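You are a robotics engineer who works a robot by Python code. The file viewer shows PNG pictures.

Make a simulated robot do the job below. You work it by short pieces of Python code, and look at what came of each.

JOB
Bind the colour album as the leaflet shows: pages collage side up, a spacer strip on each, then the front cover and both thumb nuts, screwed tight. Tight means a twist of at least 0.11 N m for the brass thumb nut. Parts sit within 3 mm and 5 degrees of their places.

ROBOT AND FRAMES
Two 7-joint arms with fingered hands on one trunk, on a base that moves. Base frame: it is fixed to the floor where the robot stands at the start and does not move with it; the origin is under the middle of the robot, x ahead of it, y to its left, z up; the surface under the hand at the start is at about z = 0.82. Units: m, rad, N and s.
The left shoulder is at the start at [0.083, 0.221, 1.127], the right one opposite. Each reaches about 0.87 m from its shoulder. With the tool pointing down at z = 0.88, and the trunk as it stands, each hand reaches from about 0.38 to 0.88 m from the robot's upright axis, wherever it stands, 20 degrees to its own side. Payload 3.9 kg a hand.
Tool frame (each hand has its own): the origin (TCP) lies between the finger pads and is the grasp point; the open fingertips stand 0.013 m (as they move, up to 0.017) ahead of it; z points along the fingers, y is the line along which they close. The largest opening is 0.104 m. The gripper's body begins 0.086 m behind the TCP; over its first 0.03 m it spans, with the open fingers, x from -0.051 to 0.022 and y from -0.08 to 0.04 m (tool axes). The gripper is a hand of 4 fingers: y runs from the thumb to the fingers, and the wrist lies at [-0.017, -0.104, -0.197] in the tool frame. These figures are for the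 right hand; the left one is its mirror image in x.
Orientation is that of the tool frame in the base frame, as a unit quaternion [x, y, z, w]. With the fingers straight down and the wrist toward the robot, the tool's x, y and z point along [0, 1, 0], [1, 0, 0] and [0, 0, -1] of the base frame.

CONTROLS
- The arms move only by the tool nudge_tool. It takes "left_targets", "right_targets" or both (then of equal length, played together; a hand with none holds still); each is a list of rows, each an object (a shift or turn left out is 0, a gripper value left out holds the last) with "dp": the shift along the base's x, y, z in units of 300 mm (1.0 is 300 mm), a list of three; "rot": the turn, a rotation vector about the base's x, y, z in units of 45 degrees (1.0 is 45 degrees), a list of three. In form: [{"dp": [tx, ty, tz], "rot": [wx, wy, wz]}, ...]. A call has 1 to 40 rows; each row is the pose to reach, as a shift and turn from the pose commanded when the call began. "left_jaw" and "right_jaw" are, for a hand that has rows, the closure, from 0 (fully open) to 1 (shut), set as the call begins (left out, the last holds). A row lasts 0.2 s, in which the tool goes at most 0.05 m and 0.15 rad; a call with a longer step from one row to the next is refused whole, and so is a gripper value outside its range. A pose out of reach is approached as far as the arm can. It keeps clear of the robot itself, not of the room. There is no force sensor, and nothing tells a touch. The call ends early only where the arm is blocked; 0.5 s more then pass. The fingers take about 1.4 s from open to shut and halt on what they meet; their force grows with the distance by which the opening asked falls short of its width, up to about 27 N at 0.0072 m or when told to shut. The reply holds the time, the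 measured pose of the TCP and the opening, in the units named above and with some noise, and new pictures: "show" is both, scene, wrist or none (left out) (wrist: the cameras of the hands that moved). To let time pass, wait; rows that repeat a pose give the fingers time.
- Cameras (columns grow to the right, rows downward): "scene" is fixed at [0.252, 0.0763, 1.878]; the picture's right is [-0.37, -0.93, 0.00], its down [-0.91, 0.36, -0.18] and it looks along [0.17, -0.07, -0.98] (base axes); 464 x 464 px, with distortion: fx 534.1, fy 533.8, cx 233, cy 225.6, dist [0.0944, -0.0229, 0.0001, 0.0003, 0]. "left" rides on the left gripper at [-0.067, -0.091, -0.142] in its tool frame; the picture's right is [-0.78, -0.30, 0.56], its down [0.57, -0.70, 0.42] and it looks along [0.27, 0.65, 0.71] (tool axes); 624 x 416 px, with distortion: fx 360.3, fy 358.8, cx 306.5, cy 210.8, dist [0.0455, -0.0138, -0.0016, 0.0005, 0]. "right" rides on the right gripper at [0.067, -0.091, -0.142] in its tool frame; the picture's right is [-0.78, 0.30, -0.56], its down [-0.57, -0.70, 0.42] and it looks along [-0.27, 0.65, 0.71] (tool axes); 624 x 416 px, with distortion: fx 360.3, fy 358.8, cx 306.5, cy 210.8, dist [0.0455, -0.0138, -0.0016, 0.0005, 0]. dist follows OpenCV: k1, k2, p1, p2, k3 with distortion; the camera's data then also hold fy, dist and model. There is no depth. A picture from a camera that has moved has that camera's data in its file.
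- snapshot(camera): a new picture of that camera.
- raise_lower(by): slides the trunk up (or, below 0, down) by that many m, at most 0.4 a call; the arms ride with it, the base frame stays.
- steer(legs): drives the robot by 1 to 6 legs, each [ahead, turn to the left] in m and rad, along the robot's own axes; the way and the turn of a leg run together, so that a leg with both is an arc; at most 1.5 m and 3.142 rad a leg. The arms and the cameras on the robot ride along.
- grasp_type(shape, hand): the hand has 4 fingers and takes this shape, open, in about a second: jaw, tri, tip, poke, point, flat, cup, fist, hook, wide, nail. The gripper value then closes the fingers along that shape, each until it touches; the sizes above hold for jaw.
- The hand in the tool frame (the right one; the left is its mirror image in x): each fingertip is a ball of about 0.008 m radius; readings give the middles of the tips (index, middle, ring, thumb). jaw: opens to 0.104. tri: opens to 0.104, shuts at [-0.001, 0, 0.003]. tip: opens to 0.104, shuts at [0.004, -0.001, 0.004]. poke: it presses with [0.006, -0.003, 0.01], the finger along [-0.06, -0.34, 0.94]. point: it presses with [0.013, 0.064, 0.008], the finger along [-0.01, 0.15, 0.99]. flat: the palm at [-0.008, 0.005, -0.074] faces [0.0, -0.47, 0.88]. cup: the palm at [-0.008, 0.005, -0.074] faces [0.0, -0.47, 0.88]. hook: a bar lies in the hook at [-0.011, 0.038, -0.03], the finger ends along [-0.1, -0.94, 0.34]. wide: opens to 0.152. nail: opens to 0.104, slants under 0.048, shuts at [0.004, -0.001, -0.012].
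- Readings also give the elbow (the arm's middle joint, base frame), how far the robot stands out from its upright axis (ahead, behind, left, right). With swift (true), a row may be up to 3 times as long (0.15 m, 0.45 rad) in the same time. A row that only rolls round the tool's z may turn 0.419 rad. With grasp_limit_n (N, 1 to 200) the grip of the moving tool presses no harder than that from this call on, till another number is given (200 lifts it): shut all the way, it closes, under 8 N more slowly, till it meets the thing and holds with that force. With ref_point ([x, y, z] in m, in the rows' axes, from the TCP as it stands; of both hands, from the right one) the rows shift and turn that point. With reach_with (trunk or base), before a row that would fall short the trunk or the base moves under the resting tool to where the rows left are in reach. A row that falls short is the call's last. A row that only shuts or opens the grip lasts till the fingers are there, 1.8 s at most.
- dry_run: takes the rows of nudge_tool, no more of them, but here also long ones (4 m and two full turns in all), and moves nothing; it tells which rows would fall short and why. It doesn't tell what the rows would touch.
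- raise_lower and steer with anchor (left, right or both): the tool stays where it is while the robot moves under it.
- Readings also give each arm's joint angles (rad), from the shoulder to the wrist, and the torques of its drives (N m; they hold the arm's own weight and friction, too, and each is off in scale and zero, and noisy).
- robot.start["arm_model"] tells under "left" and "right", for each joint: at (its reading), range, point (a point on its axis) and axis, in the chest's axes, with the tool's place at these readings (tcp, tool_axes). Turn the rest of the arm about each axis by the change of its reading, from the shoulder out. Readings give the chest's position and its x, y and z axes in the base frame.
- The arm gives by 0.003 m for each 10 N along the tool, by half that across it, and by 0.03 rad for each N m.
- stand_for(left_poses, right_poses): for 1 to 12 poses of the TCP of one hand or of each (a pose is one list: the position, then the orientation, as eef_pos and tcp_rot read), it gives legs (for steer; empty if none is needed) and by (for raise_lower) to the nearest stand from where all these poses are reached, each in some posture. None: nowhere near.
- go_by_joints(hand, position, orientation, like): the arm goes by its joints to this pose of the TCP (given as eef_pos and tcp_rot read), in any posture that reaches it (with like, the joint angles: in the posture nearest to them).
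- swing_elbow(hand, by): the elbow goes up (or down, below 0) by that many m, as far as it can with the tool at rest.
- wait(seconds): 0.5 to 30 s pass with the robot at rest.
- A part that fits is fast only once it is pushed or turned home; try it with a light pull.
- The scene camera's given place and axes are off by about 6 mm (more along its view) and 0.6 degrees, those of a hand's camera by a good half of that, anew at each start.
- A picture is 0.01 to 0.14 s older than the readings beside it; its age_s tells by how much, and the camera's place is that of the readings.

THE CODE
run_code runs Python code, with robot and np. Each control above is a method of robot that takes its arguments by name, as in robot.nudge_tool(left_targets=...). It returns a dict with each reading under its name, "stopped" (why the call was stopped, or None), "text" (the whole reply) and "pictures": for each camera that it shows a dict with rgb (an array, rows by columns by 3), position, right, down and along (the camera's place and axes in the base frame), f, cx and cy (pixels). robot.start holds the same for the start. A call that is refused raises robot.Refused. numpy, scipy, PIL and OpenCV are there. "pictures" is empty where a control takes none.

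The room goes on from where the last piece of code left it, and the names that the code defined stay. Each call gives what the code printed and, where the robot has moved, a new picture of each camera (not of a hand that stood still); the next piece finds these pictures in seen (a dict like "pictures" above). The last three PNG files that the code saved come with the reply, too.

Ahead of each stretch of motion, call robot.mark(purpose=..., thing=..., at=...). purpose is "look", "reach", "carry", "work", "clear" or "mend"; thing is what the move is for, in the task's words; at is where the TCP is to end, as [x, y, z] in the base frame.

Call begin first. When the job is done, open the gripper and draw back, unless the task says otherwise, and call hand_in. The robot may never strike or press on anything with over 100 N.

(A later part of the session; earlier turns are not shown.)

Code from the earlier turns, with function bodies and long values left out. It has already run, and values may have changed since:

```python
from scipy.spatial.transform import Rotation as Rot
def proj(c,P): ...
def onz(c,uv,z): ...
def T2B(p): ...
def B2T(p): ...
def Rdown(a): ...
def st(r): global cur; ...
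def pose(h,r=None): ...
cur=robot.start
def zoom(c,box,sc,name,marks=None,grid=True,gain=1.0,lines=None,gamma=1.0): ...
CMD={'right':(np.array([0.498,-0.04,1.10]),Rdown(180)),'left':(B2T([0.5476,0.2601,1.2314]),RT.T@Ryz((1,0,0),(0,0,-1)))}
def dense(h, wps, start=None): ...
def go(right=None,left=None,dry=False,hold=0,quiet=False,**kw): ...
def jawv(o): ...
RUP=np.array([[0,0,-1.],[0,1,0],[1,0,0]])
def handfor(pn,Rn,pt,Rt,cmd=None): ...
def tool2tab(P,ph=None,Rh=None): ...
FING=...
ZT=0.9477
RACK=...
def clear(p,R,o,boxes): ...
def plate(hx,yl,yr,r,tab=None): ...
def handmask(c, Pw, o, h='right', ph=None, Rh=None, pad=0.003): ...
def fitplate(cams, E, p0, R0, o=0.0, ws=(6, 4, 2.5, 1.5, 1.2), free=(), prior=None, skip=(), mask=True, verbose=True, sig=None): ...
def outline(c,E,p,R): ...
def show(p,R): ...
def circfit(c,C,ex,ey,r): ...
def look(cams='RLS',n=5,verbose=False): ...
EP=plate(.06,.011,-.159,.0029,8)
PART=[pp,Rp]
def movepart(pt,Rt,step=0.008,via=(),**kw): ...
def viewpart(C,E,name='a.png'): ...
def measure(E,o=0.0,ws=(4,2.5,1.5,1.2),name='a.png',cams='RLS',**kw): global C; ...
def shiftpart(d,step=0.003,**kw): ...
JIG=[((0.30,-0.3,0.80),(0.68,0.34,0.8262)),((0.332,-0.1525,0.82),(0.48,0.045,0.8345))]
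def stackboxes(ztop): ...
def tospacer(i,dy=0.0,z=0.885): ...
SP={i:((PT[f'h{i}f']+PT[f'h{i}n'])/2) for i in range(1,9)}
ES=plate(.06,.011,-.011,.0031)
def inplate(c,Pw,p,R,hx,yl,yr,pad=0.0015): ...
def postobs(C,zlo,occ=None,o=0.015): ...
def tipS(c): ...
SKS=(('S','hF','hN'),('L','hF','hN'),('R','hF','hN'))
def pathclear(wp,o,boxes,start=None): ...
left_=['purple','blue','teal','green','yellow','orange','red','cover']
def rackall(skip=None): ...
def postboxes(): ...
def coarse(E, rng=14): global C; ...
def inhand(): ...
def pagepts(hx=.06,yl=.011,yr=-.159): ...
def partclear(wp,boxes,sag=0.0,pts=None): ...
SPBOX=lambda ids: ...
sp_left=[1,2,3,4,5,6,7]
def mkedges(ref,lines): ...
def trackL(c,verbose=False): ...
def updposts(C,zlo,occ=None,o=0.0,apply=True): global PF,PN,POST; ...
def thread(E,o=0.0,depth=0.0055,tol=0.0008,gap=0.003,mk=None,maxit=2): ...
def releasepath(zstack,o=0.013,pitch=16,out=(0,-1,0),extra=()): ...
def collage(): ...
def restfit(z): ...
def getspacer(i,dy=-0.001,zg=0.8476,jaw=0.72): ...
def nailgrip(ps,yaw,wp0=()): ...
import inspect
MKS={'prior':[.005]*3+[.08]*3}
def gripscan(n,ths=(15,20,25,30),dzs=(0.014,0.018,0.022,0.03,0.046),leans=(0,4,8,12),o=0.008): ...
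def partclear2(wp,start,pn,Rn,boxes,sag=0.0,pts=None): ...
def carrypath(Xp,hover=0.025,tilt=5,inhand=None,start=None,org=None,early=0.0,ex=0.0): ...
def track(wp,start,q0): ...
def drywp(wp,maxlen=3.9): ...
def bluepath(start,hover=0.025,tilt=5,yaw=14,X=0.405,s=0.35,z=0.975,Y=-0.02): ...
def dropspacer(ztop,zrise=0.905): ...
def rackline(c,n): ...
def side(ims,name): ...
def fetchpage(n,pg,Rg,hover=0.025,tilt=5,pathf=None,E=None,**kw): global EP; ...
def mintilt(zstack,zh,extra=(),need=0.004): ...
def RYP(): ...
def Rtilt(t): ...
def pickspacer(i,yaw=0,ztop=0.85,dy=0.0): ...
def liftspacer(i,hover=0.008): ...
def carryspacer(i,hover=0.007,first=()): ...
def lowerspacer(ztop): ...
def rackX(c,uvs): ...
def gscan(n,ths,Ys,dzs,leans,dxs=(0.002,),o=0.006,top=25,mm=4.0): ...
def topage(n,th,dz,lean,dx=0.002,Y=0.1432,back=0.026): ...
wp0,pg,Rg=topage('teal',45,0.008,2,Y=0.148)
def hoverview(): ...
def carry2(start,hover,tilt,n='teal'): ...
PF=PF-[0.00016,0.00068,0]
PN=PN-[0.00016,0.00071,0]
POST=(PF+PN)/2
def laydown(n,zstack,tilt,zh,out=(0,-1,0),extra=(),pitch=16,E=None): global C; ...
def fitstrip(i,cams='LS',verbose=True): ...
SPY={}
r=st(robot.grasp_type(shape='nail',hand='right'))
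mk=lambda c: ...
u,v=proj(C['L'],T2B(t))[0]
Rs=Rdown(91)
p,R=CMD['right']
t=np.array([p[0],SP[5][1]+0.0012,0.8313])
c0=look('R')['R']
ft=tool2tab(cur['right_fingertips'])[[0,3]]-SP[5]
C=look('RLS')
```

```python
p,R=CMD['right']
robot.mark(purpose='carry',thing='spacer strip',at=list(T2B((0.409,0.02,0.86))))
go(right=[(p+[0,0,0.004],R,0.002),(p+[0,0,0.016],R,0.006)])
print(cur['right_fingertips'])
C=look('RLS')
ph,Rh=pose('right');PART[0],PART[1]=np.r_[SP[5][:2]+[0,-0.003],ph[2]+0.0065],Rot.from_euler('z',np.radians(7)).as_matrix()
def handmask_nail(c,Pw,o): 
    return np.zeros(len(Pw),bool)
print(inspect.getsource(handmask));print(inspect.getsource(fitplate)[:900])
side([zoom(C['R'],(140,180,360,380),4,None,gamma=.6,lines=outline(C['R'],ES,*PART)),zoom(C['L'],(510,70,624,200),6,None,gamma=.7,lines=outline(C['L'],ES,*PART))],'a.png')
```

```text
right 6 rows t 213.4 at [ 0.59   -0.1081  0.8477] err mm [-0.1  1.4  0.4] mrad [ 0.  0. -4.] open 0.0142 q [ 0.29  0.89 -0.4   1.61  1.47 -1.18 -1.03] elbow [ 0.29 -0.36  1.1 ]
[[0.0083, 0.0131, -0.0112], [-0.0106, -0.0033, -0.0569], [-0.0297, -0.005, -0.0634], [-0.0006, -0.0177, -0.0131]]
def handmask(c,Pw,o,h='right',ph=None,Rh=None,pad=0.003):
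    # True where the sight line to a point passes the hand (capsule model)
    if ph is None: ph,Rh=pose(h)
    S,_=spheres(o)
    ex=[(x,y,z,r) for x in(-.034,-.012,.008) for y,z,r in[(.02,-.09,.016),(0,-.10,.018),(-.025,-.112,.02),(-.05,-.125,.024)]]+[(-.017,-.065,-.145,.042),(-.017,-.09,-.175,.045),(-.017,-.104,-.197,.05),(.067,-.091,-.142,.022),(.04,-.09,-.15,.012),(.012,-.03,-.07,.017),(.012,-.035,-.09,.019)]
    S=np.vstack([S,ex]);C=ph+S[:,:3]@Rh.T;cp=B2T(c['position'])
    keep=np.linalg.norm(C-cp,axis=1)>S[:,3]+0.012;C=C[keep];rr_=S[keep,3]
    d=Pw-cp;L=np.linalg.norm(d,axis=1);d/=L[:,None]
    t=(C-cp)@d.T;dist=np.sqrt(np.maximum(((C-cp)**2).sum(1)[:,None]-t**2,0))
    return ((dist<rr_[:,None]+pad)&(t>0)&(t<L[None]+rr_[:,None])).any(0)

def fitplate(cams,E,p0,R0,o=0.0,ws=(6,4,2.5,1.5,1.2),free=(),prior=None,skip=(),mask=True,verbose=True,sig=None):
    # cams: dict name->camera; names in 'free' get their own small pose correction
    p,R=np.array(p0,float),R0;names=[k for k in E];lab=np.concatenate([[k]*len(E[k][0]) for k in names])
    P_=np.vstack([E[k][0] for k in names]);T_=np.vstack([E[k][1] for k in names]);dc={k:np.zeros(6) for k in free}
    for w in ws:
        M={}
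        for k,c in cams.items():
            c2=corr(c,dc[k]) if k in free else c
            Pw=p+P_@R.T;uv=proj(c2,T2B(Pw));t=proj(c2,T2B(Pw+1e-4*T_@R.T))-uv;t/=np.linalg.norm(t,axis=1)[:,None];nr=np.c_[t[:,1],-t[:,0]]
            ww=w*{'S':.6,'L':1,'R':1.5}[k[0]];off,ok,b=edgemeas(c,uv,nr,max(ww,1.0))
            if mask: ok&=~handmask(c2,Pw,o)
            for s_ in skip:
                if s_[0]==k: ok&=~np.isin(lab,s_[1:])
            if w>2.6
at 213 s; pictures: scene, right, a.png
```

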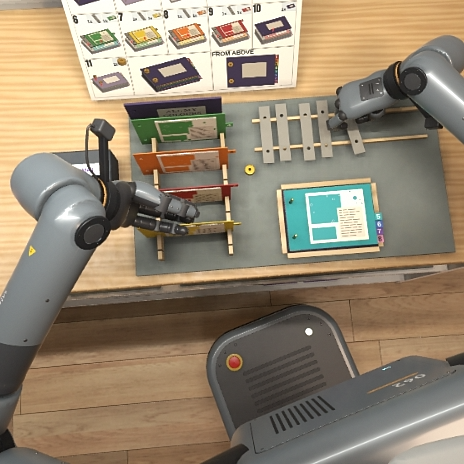

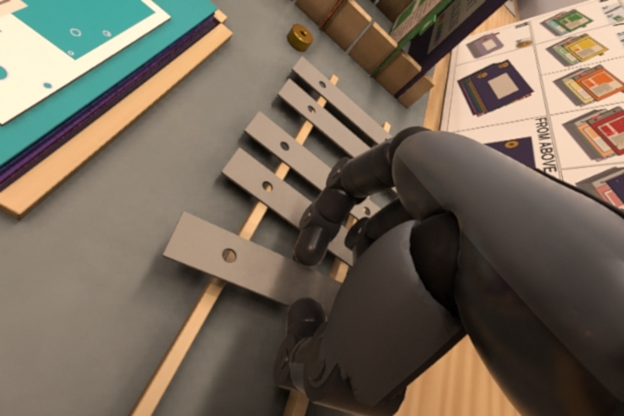

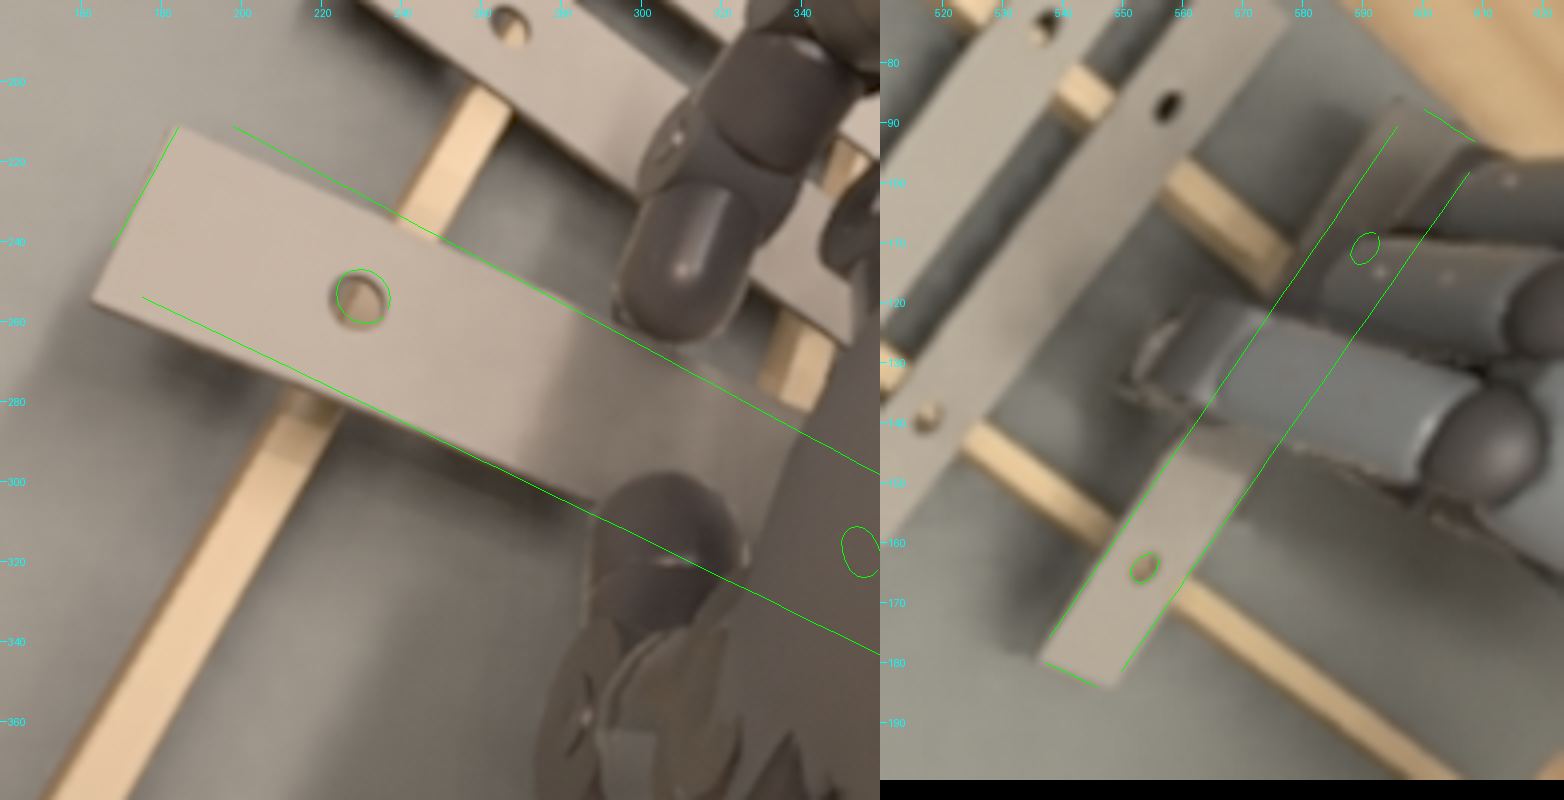

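```python
FING_TRI=FING
FING_NAIL={'i':[(0.008,0.0125,-0.0115,0.008),(0.009,0.030,-0.018,0.0085),(0.011,0.036,-0.043,0.009),(0.012,0.029,-0.083,0.011)],
 'm':[(-0.0106,-0.004,-0.052,0.008),(-0.011,0.0,-0.035,0.0085),(-0.011,0.023,-0.036,0.009),(-0.011,0.031,-0.082,0.011)],'r':FING_TRI['r'],
 't':[(0,-0.017,-0.013,0.008),(0.001,-0.037,-0.021,0.009),(0.003,-0.044,-0.055,0.0105),(0.005,-0.028,-0.095,0.015)]}
def shape(s):
    global FING
    if cur['right_shape']!=s: st(robot.grasp_type(shape=s,hand='right'))
    FING=FING_NAIL if s=='nail' else FING_TRI
shape('nail')
PART[1]=Rot.from_euler('z',np.radians(9.5)).as_matrix();PART[0]=PART[0]+[0,0.001,0]
measure(ES,o=0.0135,ws=(4,2.5,1.5,1.2),prior=[.003]*3+[.08]*3,name=None)
IHN=inhand();print(IHN)
def carrynail(i,hover=0.008,first=()):
    p,R=CMD['right'];ph,Rh=handfor(PART[0],PART[1],POST+[0,0,hover],RYP())
    wp=list(first)+[(np.r_[p[:2],0.858],R,0.008,1.5),(np.r_[p[:2]+[-0.015,0],0.889],R,0.025),(ph+[0.012,0,0.015],Rh,0.04),(ph,Rh,0.012)]
    go(right=wp);sp_left.remove(i);PART[0],PART[1]=POST+[0,0,hover],RYP()
    print('  ',cur['right_fingertips'])
    measure(ES,o=0.0135,ws=(6,4,2.5,1.5,1.2),prior=[.005]*3+[.08]*3)
    print('  in hand',inhand()[0])
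    zoom(C['L'],(350,150,480,280),5,'b.png',gamma=0.8,lines=outline(C['L'],ES,*PART))
carrynail(5)
```

```text
trackL edges 178 of 224 med 0.05 post px change [-0.05  0.01]
   R L:13 -0.02/0.13 N:8 0.04/0.22 R:13 -0.03/0.17 hN:16 0.55/0.46 [ 0.2 -0.3  0.1  0.4  0.3 -0. ]
   L L:22 -0.07/0.29 F:7 -0.15/0.53 N:8 0.19/0.07 R:13 -0.10/0.11 hN:16 0.14/0.25 
   S L:13 -0.05/0.13 N:8 -0.14/0.07 R:13 0.18/0.15 hN:16 -0.14/0.22 
pose [ 0.5854 -0.1115  0.8542] deg [-1.42 -0.98 10.73] far-post mm [ 179.53 -125.66  -17.55] near-post mm [ 180.88 -138.35  -18.38]
(array([ 0.0046, -0.0033, -0.0065]), array([[-0.9847,  0.173 ,  0.019 ],
       [ 0.1734,  0.9846,  0.0234],
       [-0.0146,  0.0263, -0.9995]]))
right 11 rows t 216.1 at [0.4093 0.0222 0.8733] err mm [-0.7  0.4  0.1] mrad [-5. -1.  7.] open 0.0142 q [-0.01  0.82 -0.62  2.28  0.81 -1.04 -0.25] elbow [ 0.21 -0.38  1.06]
   [[0.0083, 0.0131, -0.0112], [-0.0106, -0.0033, -0.0569], [-0.0297, -0.005, -0.0634], [0.0002, -0.0184, -0.0125]]
  trackL edges 178 of 224 med 0.05 post px change [-0.07 -0.11]
   R L:12 -0.02/0.16 N:8 -0.13/0.68 R:13 0.02/0.18 hN:16 0.40/0.63 [-0.2 -0.3 -0.1  0.4 -0.3  0.1]
   L L:18 -0.03/0.39 F:8 -0.50/0.11 N:8 -0.01/0.09 R:9 0.14/0.43 hN:16 0.03/0.28 
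   S L:12 0.03/0.10 N:8 -0.47/0.11 R:13 0.13/0.11 hN:16 0.03/0.52 
pose [0.4041 0.0205 0.8809] deg [ 0.7  -0.74 -0.46] far-post mm [-1.12 -0.43  9.13] near-post mm [-0.99  0.49  8.43]
  in hand [ 0.005  -0.0023 -0.0076]
at 216 s; pictures: scene, right, a.png, b.png
```

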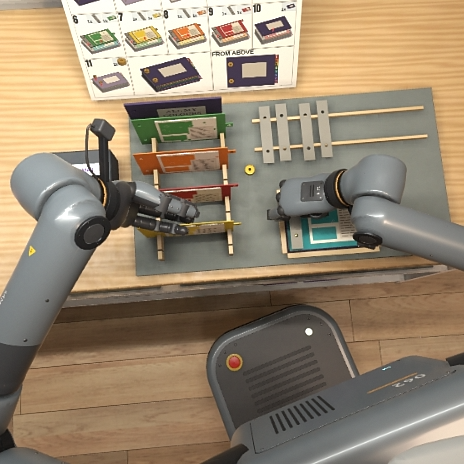

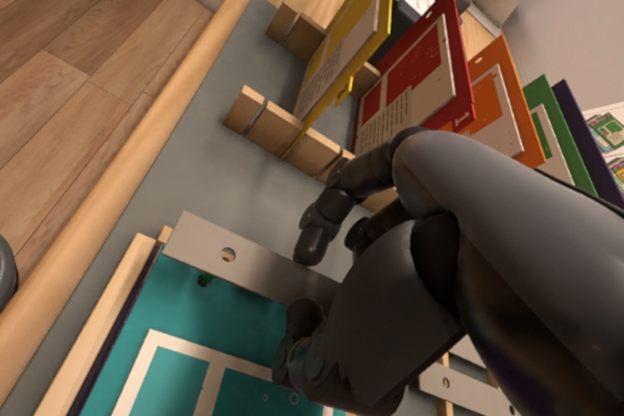

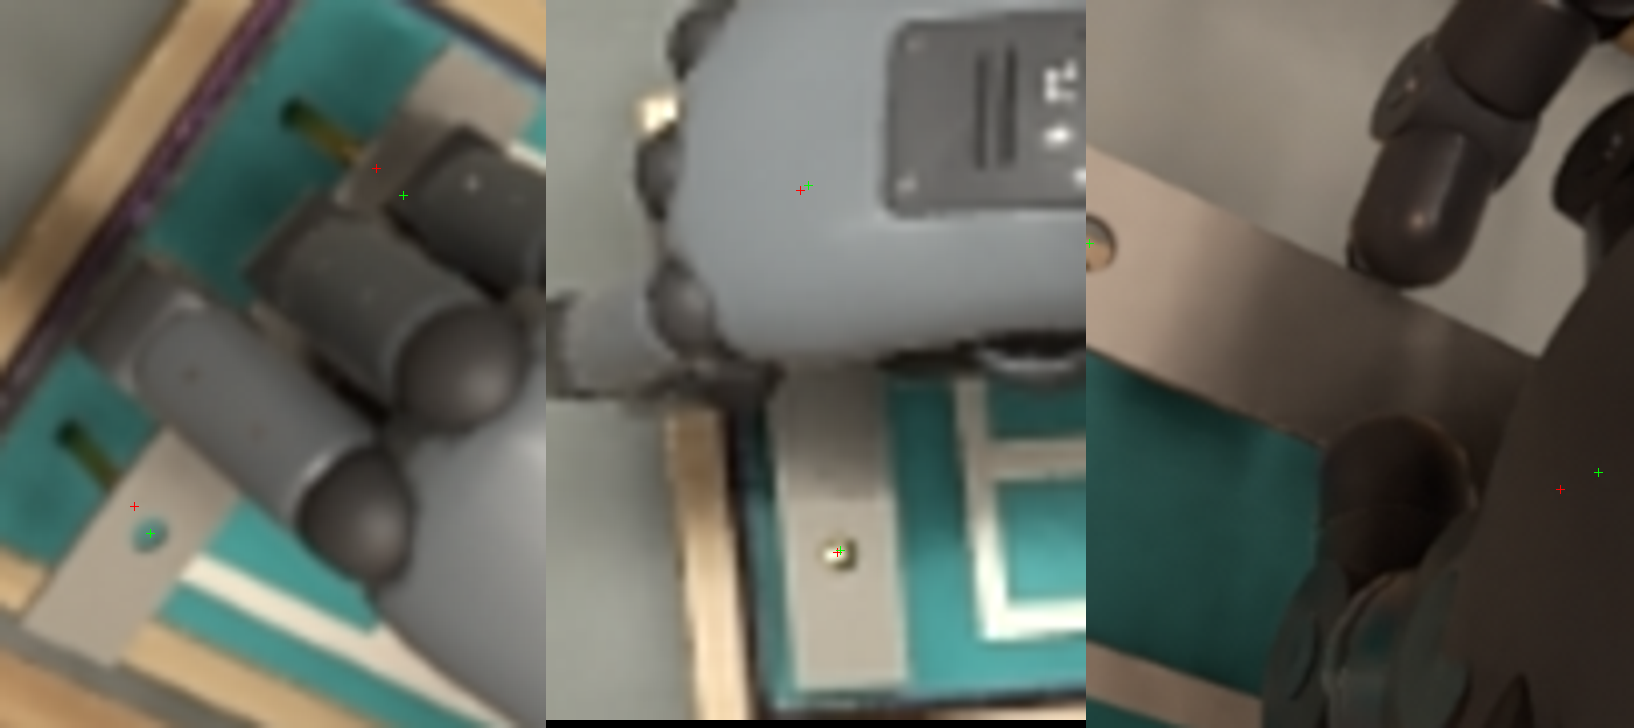

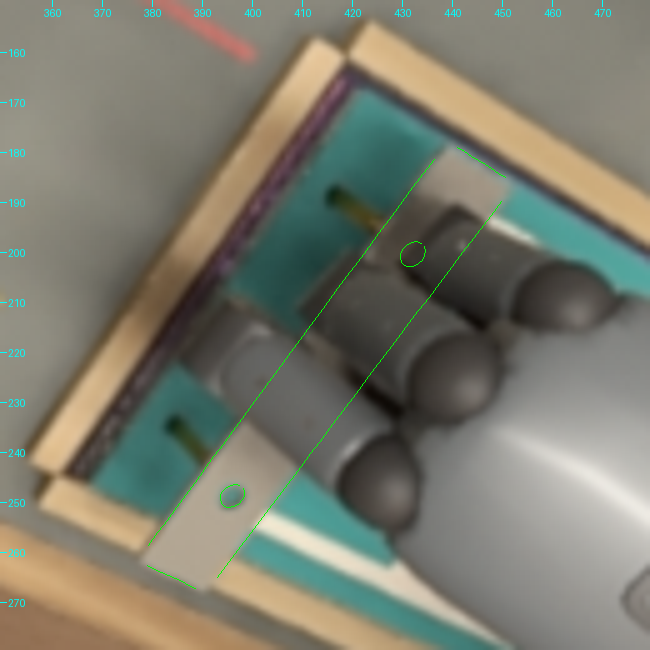

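```python
def threadspacer():
    movepart(POST+[0,0,.0035],RYP()@Rot.from_rotvec(Rot.from_matrix(RYP().T@PART[1]).as_rotvec()*[1,0,0]).as_matrix())
    measure(ES,o=0.0135,ws=(4,2.5,1.5,1.2),name=None,skip=(('S','hF','hN'),('R','hF','hN')),**MKS)
    e=[(PART[0]+PART[1][:,0]*s-P_)[:2] for s,P_ in((.035,PF),(-.035,PN))]
    if max(np.linalg.norm(x) for x in e)>0.0013: viewpart(C,ES,'a.png');raise RuntimeError('off')
    p,R=CMD['right'];d=np.r_[(POST-PART[0])[:2]*0.6,POST[2]-0.0042-PART[0][2]]
    go(right=[(p+d*[1,1,0.1],R,0.003),(p+d,R,0.003)]);PART[0]=PART[0]+d
    print('  ',cur['right_fingertips'],cur['right_joint torques'])
    measure(ES,o=0.0135,ws=(4,2.5,1.5,1.2),skip=SKS,**MKS)
threadspacer()
```

```text
right 2 rows t 216.7 at [0.4112 0.0233 0.8683] err mm [0.2 1.4 0.4] mrad [0. 0. 0.] open 0.0142 q [ 0.    0.82 -0.62  2.26  0.84 -1.03 -0.27] elbow [ 0.21 -0.37  1.06]
  trackL edges 180 of 224 med 0.05 post px change [0.07 0.18]
   R L:12 0.02/0.15 N:8 0.06/0.66 R:14 0.04/0.27 [-0.4 -0.  -0.2 -0.  -0.5  0.1]
   L L:17 -0.03/0.42 F:8 0.02/0.03 N:8 -0.29/0.13 R:6 0.41/0.19 hN:16 0.31/0.20 
   S L:13 0.12/0.12 N:8 0.02/0.10 R:14 -0.01/0.16 
pose [0.4052 0.0213 0.876 ] deg [0.25 0.34 0.38] far-post mm [0.   0.84 3.52] near-post mm [0.12 0.73 4.13]
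right 4 rows t 217.8 at [0.4118 0.0217 0.8611] err mm [0.9 0.3 1.2] mrad [-2. -0.  0.] open 0.0141 q [ 0.    0.82 -0.63  2.24  0.84 -1.02 -0.28] elbow [ 0.22 -0.38  1.06]
   [[0.0083, 0.0131, -0.0112], [-0.0106, -0.0033, -0.0569], [-0.0297, -0.005, -0.0634], [0.0003, -0.0176, -0.0127]] [5.39, 5.94, 3.95, 3.55, -0.83, 0.67, -0.02]
  trackL edges 182 of 224 med 0.06 post px change [-0.09  0.21]
   R L:13 0.04/0.10 N:8 -0.07/0.53 R:14 0.01/0.19 [ 0.3 -0.1  0.1  0.2  0.3 -0. ]
   L L:17 0.08/0.34 F:8 0.01/0.03 N:8 0.13/0.07 R:9 0.02/0.24 
   S L:13 -0.06/0.13 N:8 -0.04/0.12 R:14 0.12/0.13 
pose [0.4055 0.0198 0.8663] deg [1.47 0.44 0.25] far-post mm [ 0.27 -0.73 -6.23] near-post mm [ 0.39 -0.7  -5.49]
at 218 s; pictures: scene, right, a.png
```

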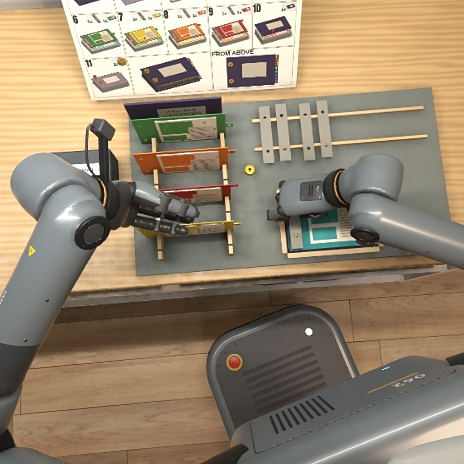

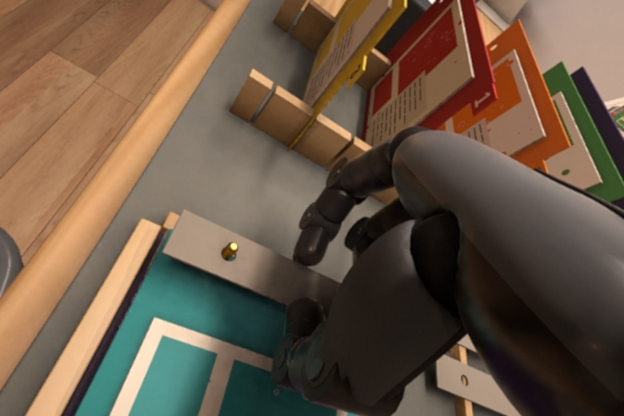

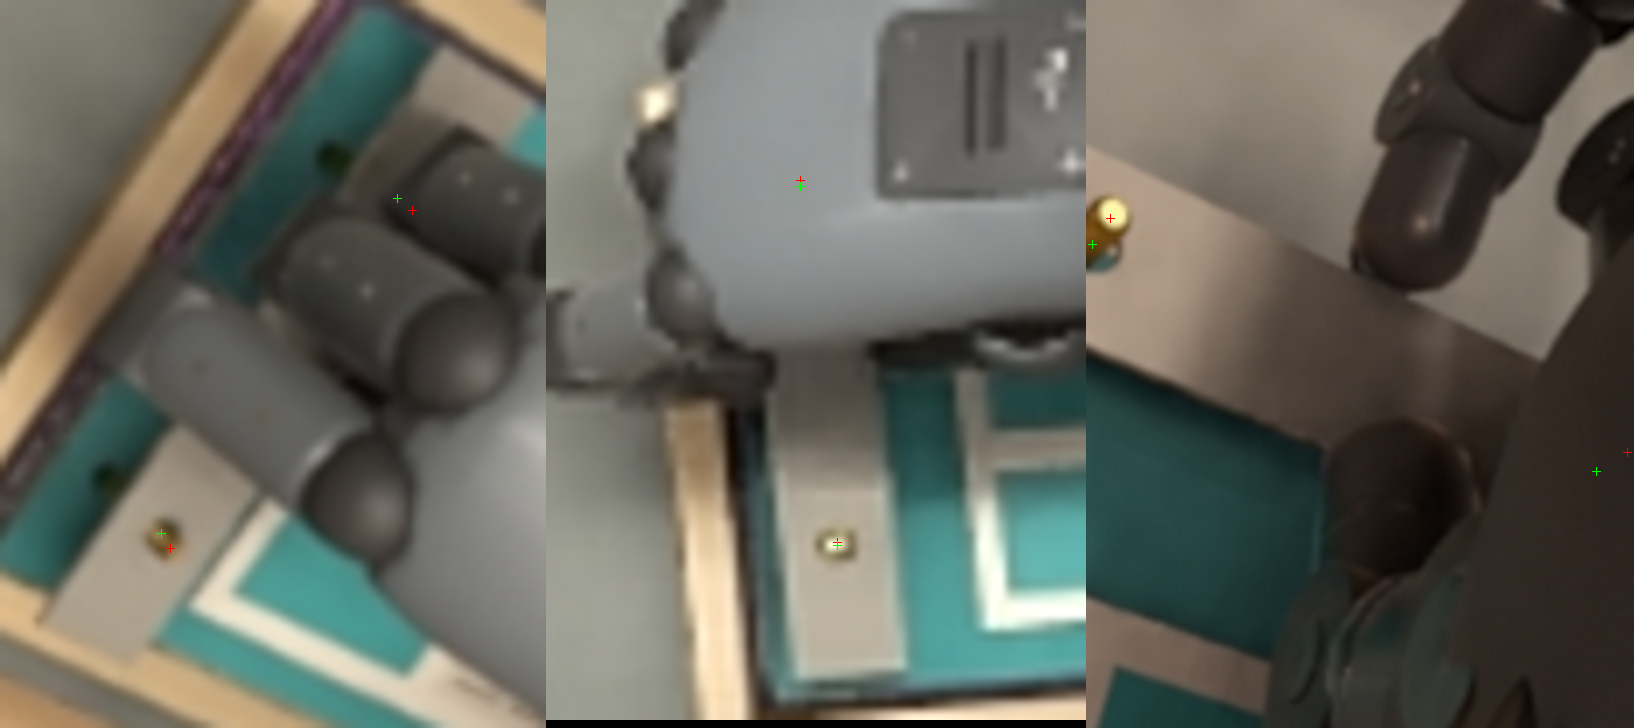

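```python
def letgospacer(zpage):
    global C
    p,R=CMD['right']
    robot.mark(purpose='clear',thing='spacer strip',at=list(T2B((p[0],p[1],0.9))))
    go(right=[(p,None,0.02)],right_jaw=0.70,quiet=True)
    go(right=[((p[0],p[1],0.90),R,0.02)])
    C=look('RLS')
    side([zoom(C['R'],(130,200,330,380),4,None,gamma=.7,lines=outline(C['R'],ES,np.r_[POST[:2],zpage+0.002],RYP())),zoom(C['L'],(360,150,470,270),6,None,gamma=.7,lines=outline(C['L'],ES,np.r_[POST[:2],zpage+0.002],RYP()))],'b.png')
letgospacer(0.8457)
FING=FING_TRI
for r_ in gripscan('green',ths=(20,),dzs=(0.016,0.022,0.03),leans=(4,8)): print(r_)
print(rackX(C['L'],[(196,35),(399,161)]))
```

```text
right 4 rows t 220.4 at [0.4084 0.0214 0.9003] err mm [-2.5 -0.   0.3] mrad [-2. -0.  0.] open 0.0299 q [ 0.01  0.84 -0.57  2.33  0.87 -1.1  -0.23] elbow [ 0.22 -0.38  1.07]
(20, 0.016, 4, np.float64(3.0), 'i', [12.8, 6.7, 10.6], [10.6, 27.5, 17.2])
(20, 0.016, 8, np.float64(4.2), 'i', [12.3, 6.1, 11.2], [10.4, 27.3, 17.4])
(20, 0.022, 4, np.float64(3.0), 'i', [12.8, 6.7, 10.6], [16.6, 33.5, 23.2])
(20, 0.022, 8, np.float64(4.2), 'i', [12.3, 6.1, 11.2], [16.4, 33.3, 23.4])
(20, 0.03, 4, np.float64(3.0), 'i', [12.8, 6.7, 10.6], [24.6, 41.5, 31.2])
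(20, 0.03, 8, np.float64(4.2), 'i', [12.3, 6.1, 11.2], [24.4, 41.3, 31.4])
[[0.457, 0.3065, 0.9477], [0.4572, 0.1239, 0.9477]]
at 220 s; pictures: scene, right, b.png
```

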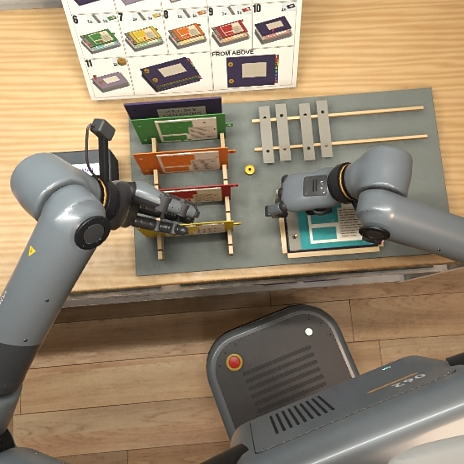

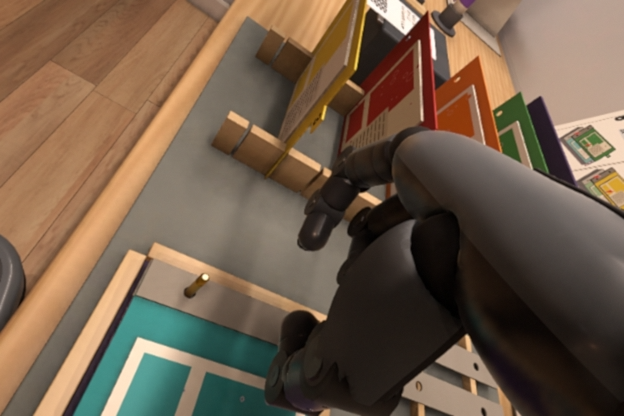

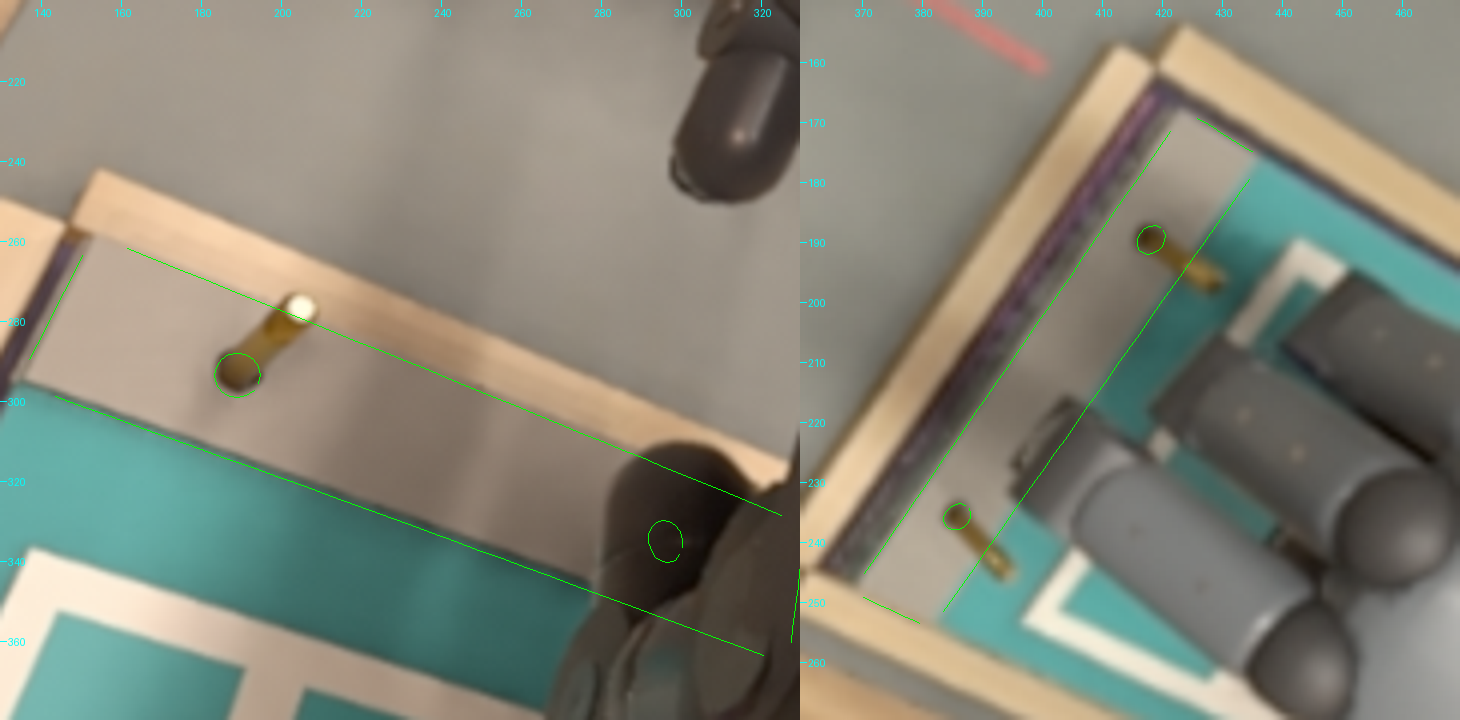

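```python
RACK['red']=(0.4563,1)
def pathclear_t(wp,o0,o1,boxes):
    seq=dense('right',wp);r=[clear(p,R,max(o1,o0-0.072*max(0,0.2*i-0.2)),boxes) for i,(p,R) in enumerate(seq)];i=int(np.argmin([x[0] for x in r]))
    return round(r[i][0]*1e3,1),str(r[i][1]),i,len(seq)
def gopage(n,th,dz,lean,ztop,jaw=0.92,**kw):
    global pg,Rg,C
    wp0,pg,Rg=topage(n,th,dz,lean,**kw);wp0=wp0[1:];wp0[0]=wp0[0]+(1.5,)
    FINGs=FING
    c=pathclear_t(wp0,0.104,0.0084,JIG+postboxes()+rackall()+stackboxes(ztop));print('path',c)
    if c[0]<3: raise RuntimeError('path')
    w2=carry2((pg,Rg),0.025,5,n);tx=drywp(wp0+[(pg,Rg,0.008)]+w2)[1]
    print(partclear2(w2,(pg,Rg),np.array([RACK[n][0],0.2925,ZT-.06]),RUP,postboxes(),sag=0.05))
    if 'every row is in reach' not in tx: print(tx);raise RuntimeError('reach')
    robot.mark(purpose='reach',thing=n+' page' if n!='cover' else 'front cover',at=list(T2B(pg)))
    shape('tri')
    go(right=wp0,right_jaw=jaw,grasp_limit_n=200)
    C=look('RLS')
    side([zoom(C['R'],(120,120,450,400),3,None,gamma=.75,lines=[rackline(C['R'],m) for m in left_ if abs(RACK[m][0]-RACK[n][0])<0.04])],'a.png')
    print(np.round(tool2tab(cur['right_fingertips']),4))
gopage('green',20,0.018,8,0.85)
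```

```text
path (np.float64(7.5), 'i', 16, 17)
[181. 181. 181. 181. 177. 161. 148. 144. 144. 140. 119.  92.  66.  42.  25.  23.  33.  25.  19.  22.  21.  16.  15.]
right 17 rows t 225.1 at [0.5826 0.1188 0.9381] err mm [-0.3 -0.2 -0.4] mrad [-3. -3.  1.] open 0.008 q [-0.1   0.06 -0.31  1.84  0.41 -0.44  0.93] elbow [ 0.14 -0.2   0.98]
[[0.595  0.1233 0.9452]
 [0.5952 0.1167 0.9263]
 [0.5688 0.0591 0.9282]
 [0.5705 0.1234 0.9365]]
at 225 s; pictures: scene, right, a.png
```

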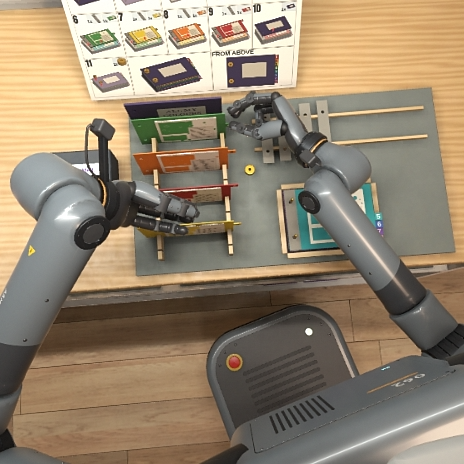

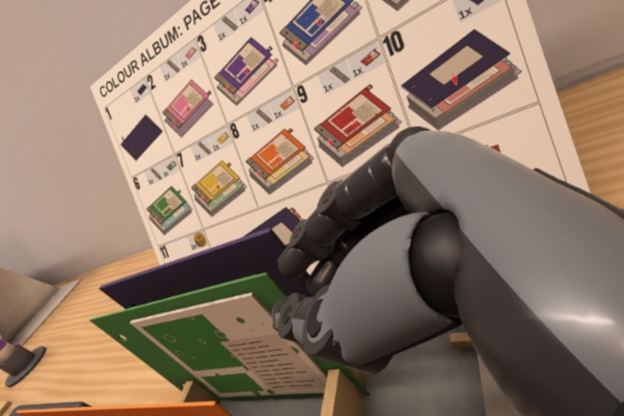

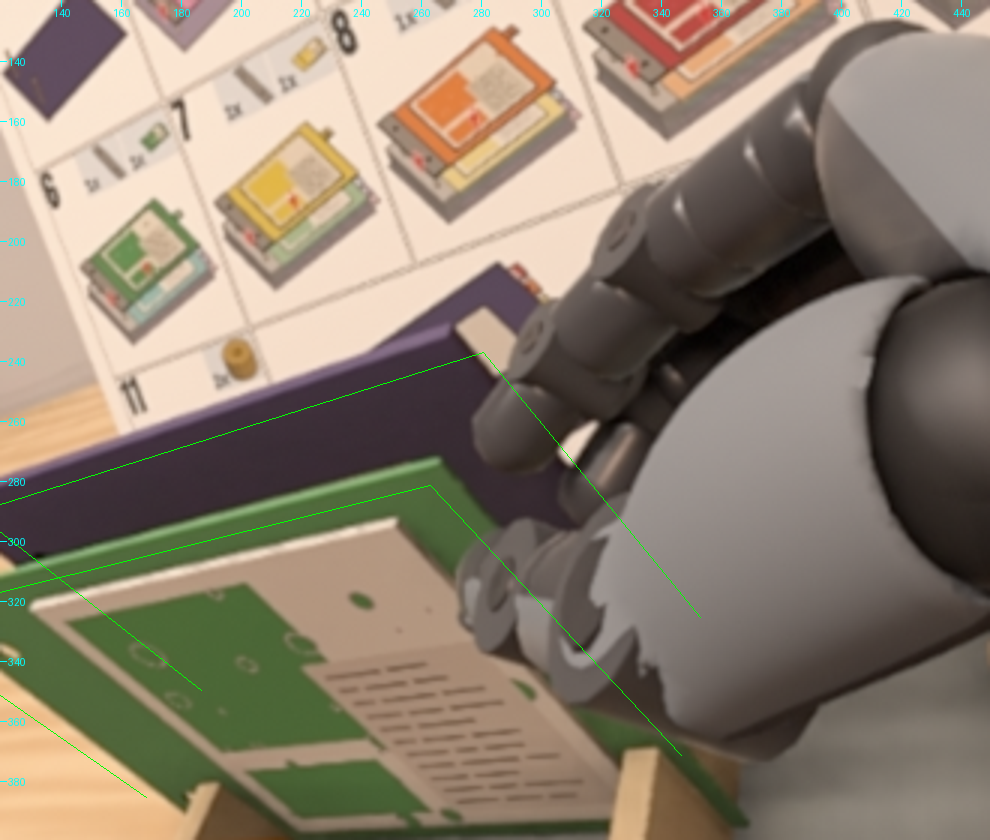

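```python
print(rackX(C['R'],[(266,274),(91,321)]))
print([np.round(B2T(onz(C['R'],np.array([u],float),0.9525)[0]),4).tolist() for u in[(270.5,229),(100,287)]])
side([zoom(C['R'],(80,210,300,340),5,None,gamma=.7),zoom(C['L'],(380,0,500,60),5,None,gamma=.7,lines=[rackline(C['L'],'green')])],'a.png')
```

```text
[[0.5893, 0.1361, 0.9477], [0.5878, 0.2997, 0.9477]]
[[0.6207, 0.1416, 0.9525], [0.6193, 0.3186, 0.9525]]
at 225 s; pictures: a.png
```

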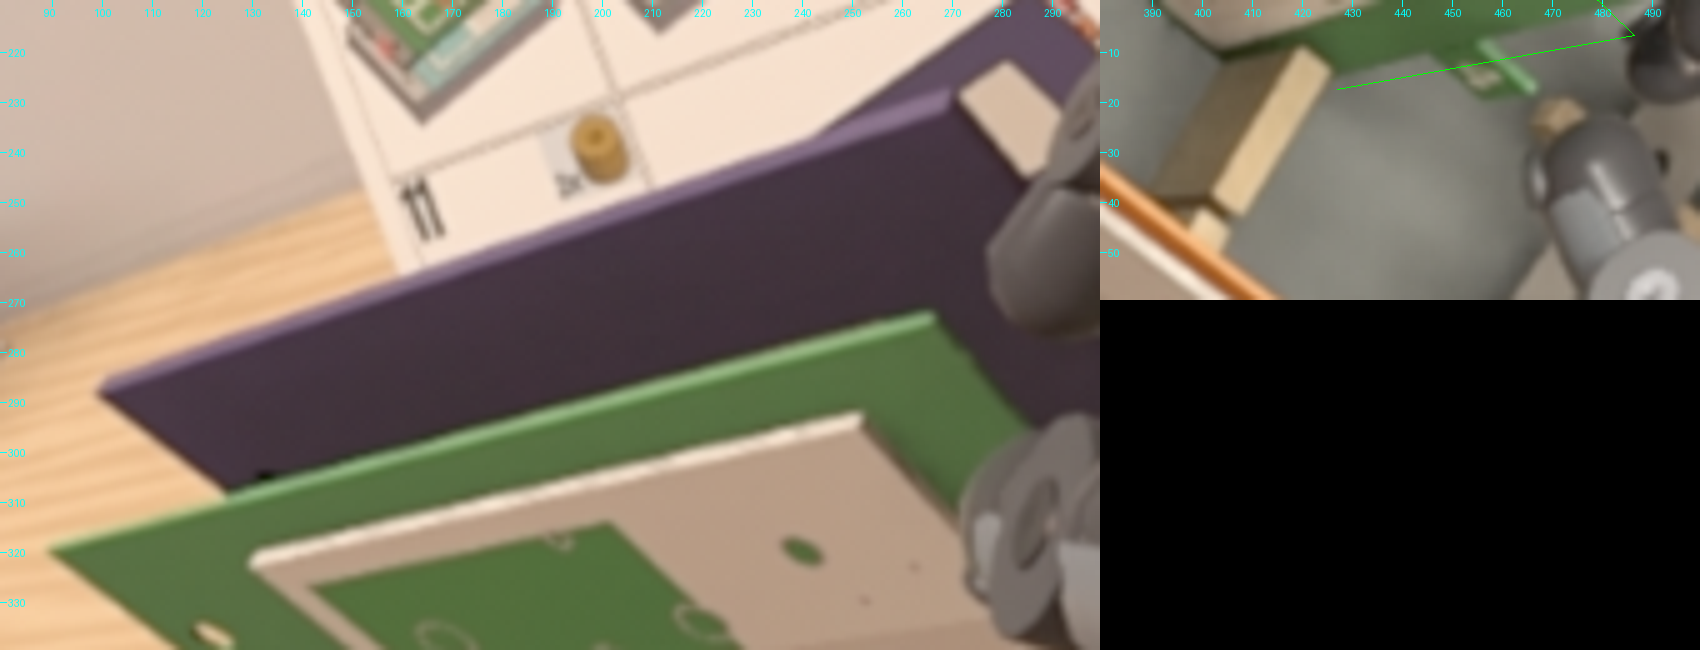

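```python
RACK['green']=(0.587,4);RACK['cover']=(0.619,0)
pg=np.array([0.589,0.1432,ZT-0.018])
def fetchpage(n,pg,Rg,hover=0.025,tilt=5,pathf=None,E=None,pre=(),**kw):
    global EP
    wp=(pathf or (lambda s,**k:carry2(s,n=n,**k)))((pg,Rg),hover=hover,tilt=tilt,**kw)
    t=drywp(list(pre)+[(pg,Rg,0.008)]+wp)[1]
    if 'every row is in reach' not in t: print(t);raise RuntimeError('reach')
    go(right=list(pre)+[(pg,Rg,0.008)])
    go(right=[(CMD['right'][0],None,0.02)],right_jaw=1.0,quiet=True)
    print(cur['right_fingertips'])
    robot.mark(purpose='carry',thing=n+' page' if n!='cover' else 'front cover',at=list(T2B((0.448,-0.13,0.875))))
    go(right=wp);left_.remove(n)
    print(cur['right_fingertips'])
    PART[0],PART[1]=POST+[0,0,hover],Rtilt(tilt)
    EP=E or plate(.06,.011,-.159,.0029,RACK[n][1])
fetchpage('green',pg,Rg,pre=[(pg-Rg[:,2]*0.019+[0.001,0,0],Rg,0.008)])
hoverview()
```

```text
right 5 rows t 226.4 at [0.5887 0.1439 0.93  ] err mm [-0.3  0.7  0.3] mrad [-6. -4.  2.] open 0.008 q [-0.04  0.07 -0.37  1.74  0.29 -0.37  1.07] elbow [ 0.15 -0.2   0.98]
[[0.0068, 0.0056, 0.0038], [-0.0107, 0.0055, 0.0031], [-0.0304, -0.0075, -0.0589], [-0.0001, -0.0064, 0.0023]]
right 23 rows t 232.6 at [ 0.4482 -0.1275  0.9094] err mm [0.3 0.7 0.7] mrad [ 1. -4. -1.] open 0.0001 q [-0.22  1.12 -0.12  2.02  1.73 -1.3   1.78] elbow [ 0.19 -0.45  1.14]
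[[0.0068, 0.0056, 0.0038], [-0.0107, 0.0055, 0.0031], [-0.0297, -0.0041, -0.0645], [-0.0001, -0.0064, 0.0023]]
coarse [(np.float64(252.5), np.float64(-6.0), np.float64(-5.0), np.float64(1.0)), (np.float64(252.0), np.float64(-1.5), np.float64(1.2), np.float64(2.0))]
  trackL edges 181 of 224 med 0.05 post px change [-0.05  0.25]
   R L:21 0.31/1.16 F:8 0.12/1.10 N:20 0.08/1.09 hF:9 -0.57/0.74 hN:13 1.55/1.01 [ 0.1  0.   0.  -0.1  0.2 -0. ]
   L L:22 0.38/0.90 F:27 -0.02/0.47 N:16 -0.38/0.80 R:7 -0.29/0.97 hF:4 0.27/0.27 hN:6 0.37/1.00 
   S L:11 0.12/0.69 F:27 0.28/0.70 N:12 0.23/0.56 
pose [0.405  0.0202 0.8777] deg [-11.24  -4.44   0.6 ] far-post mm [-0.33  0.17  8.11] near-post mm [ 0.   -0.75  3.  ]
(array([ 0.0112, -0.0031,  0.1567]), array([[ 0.9397,  0.3405, -0.0315],
       [-0.0258, -0.021 , -0.9994],
       [-0.341 ,  0.94  , -0.011 ]]))
at 233 s; pictures: scene, right, a.png, b.png
```

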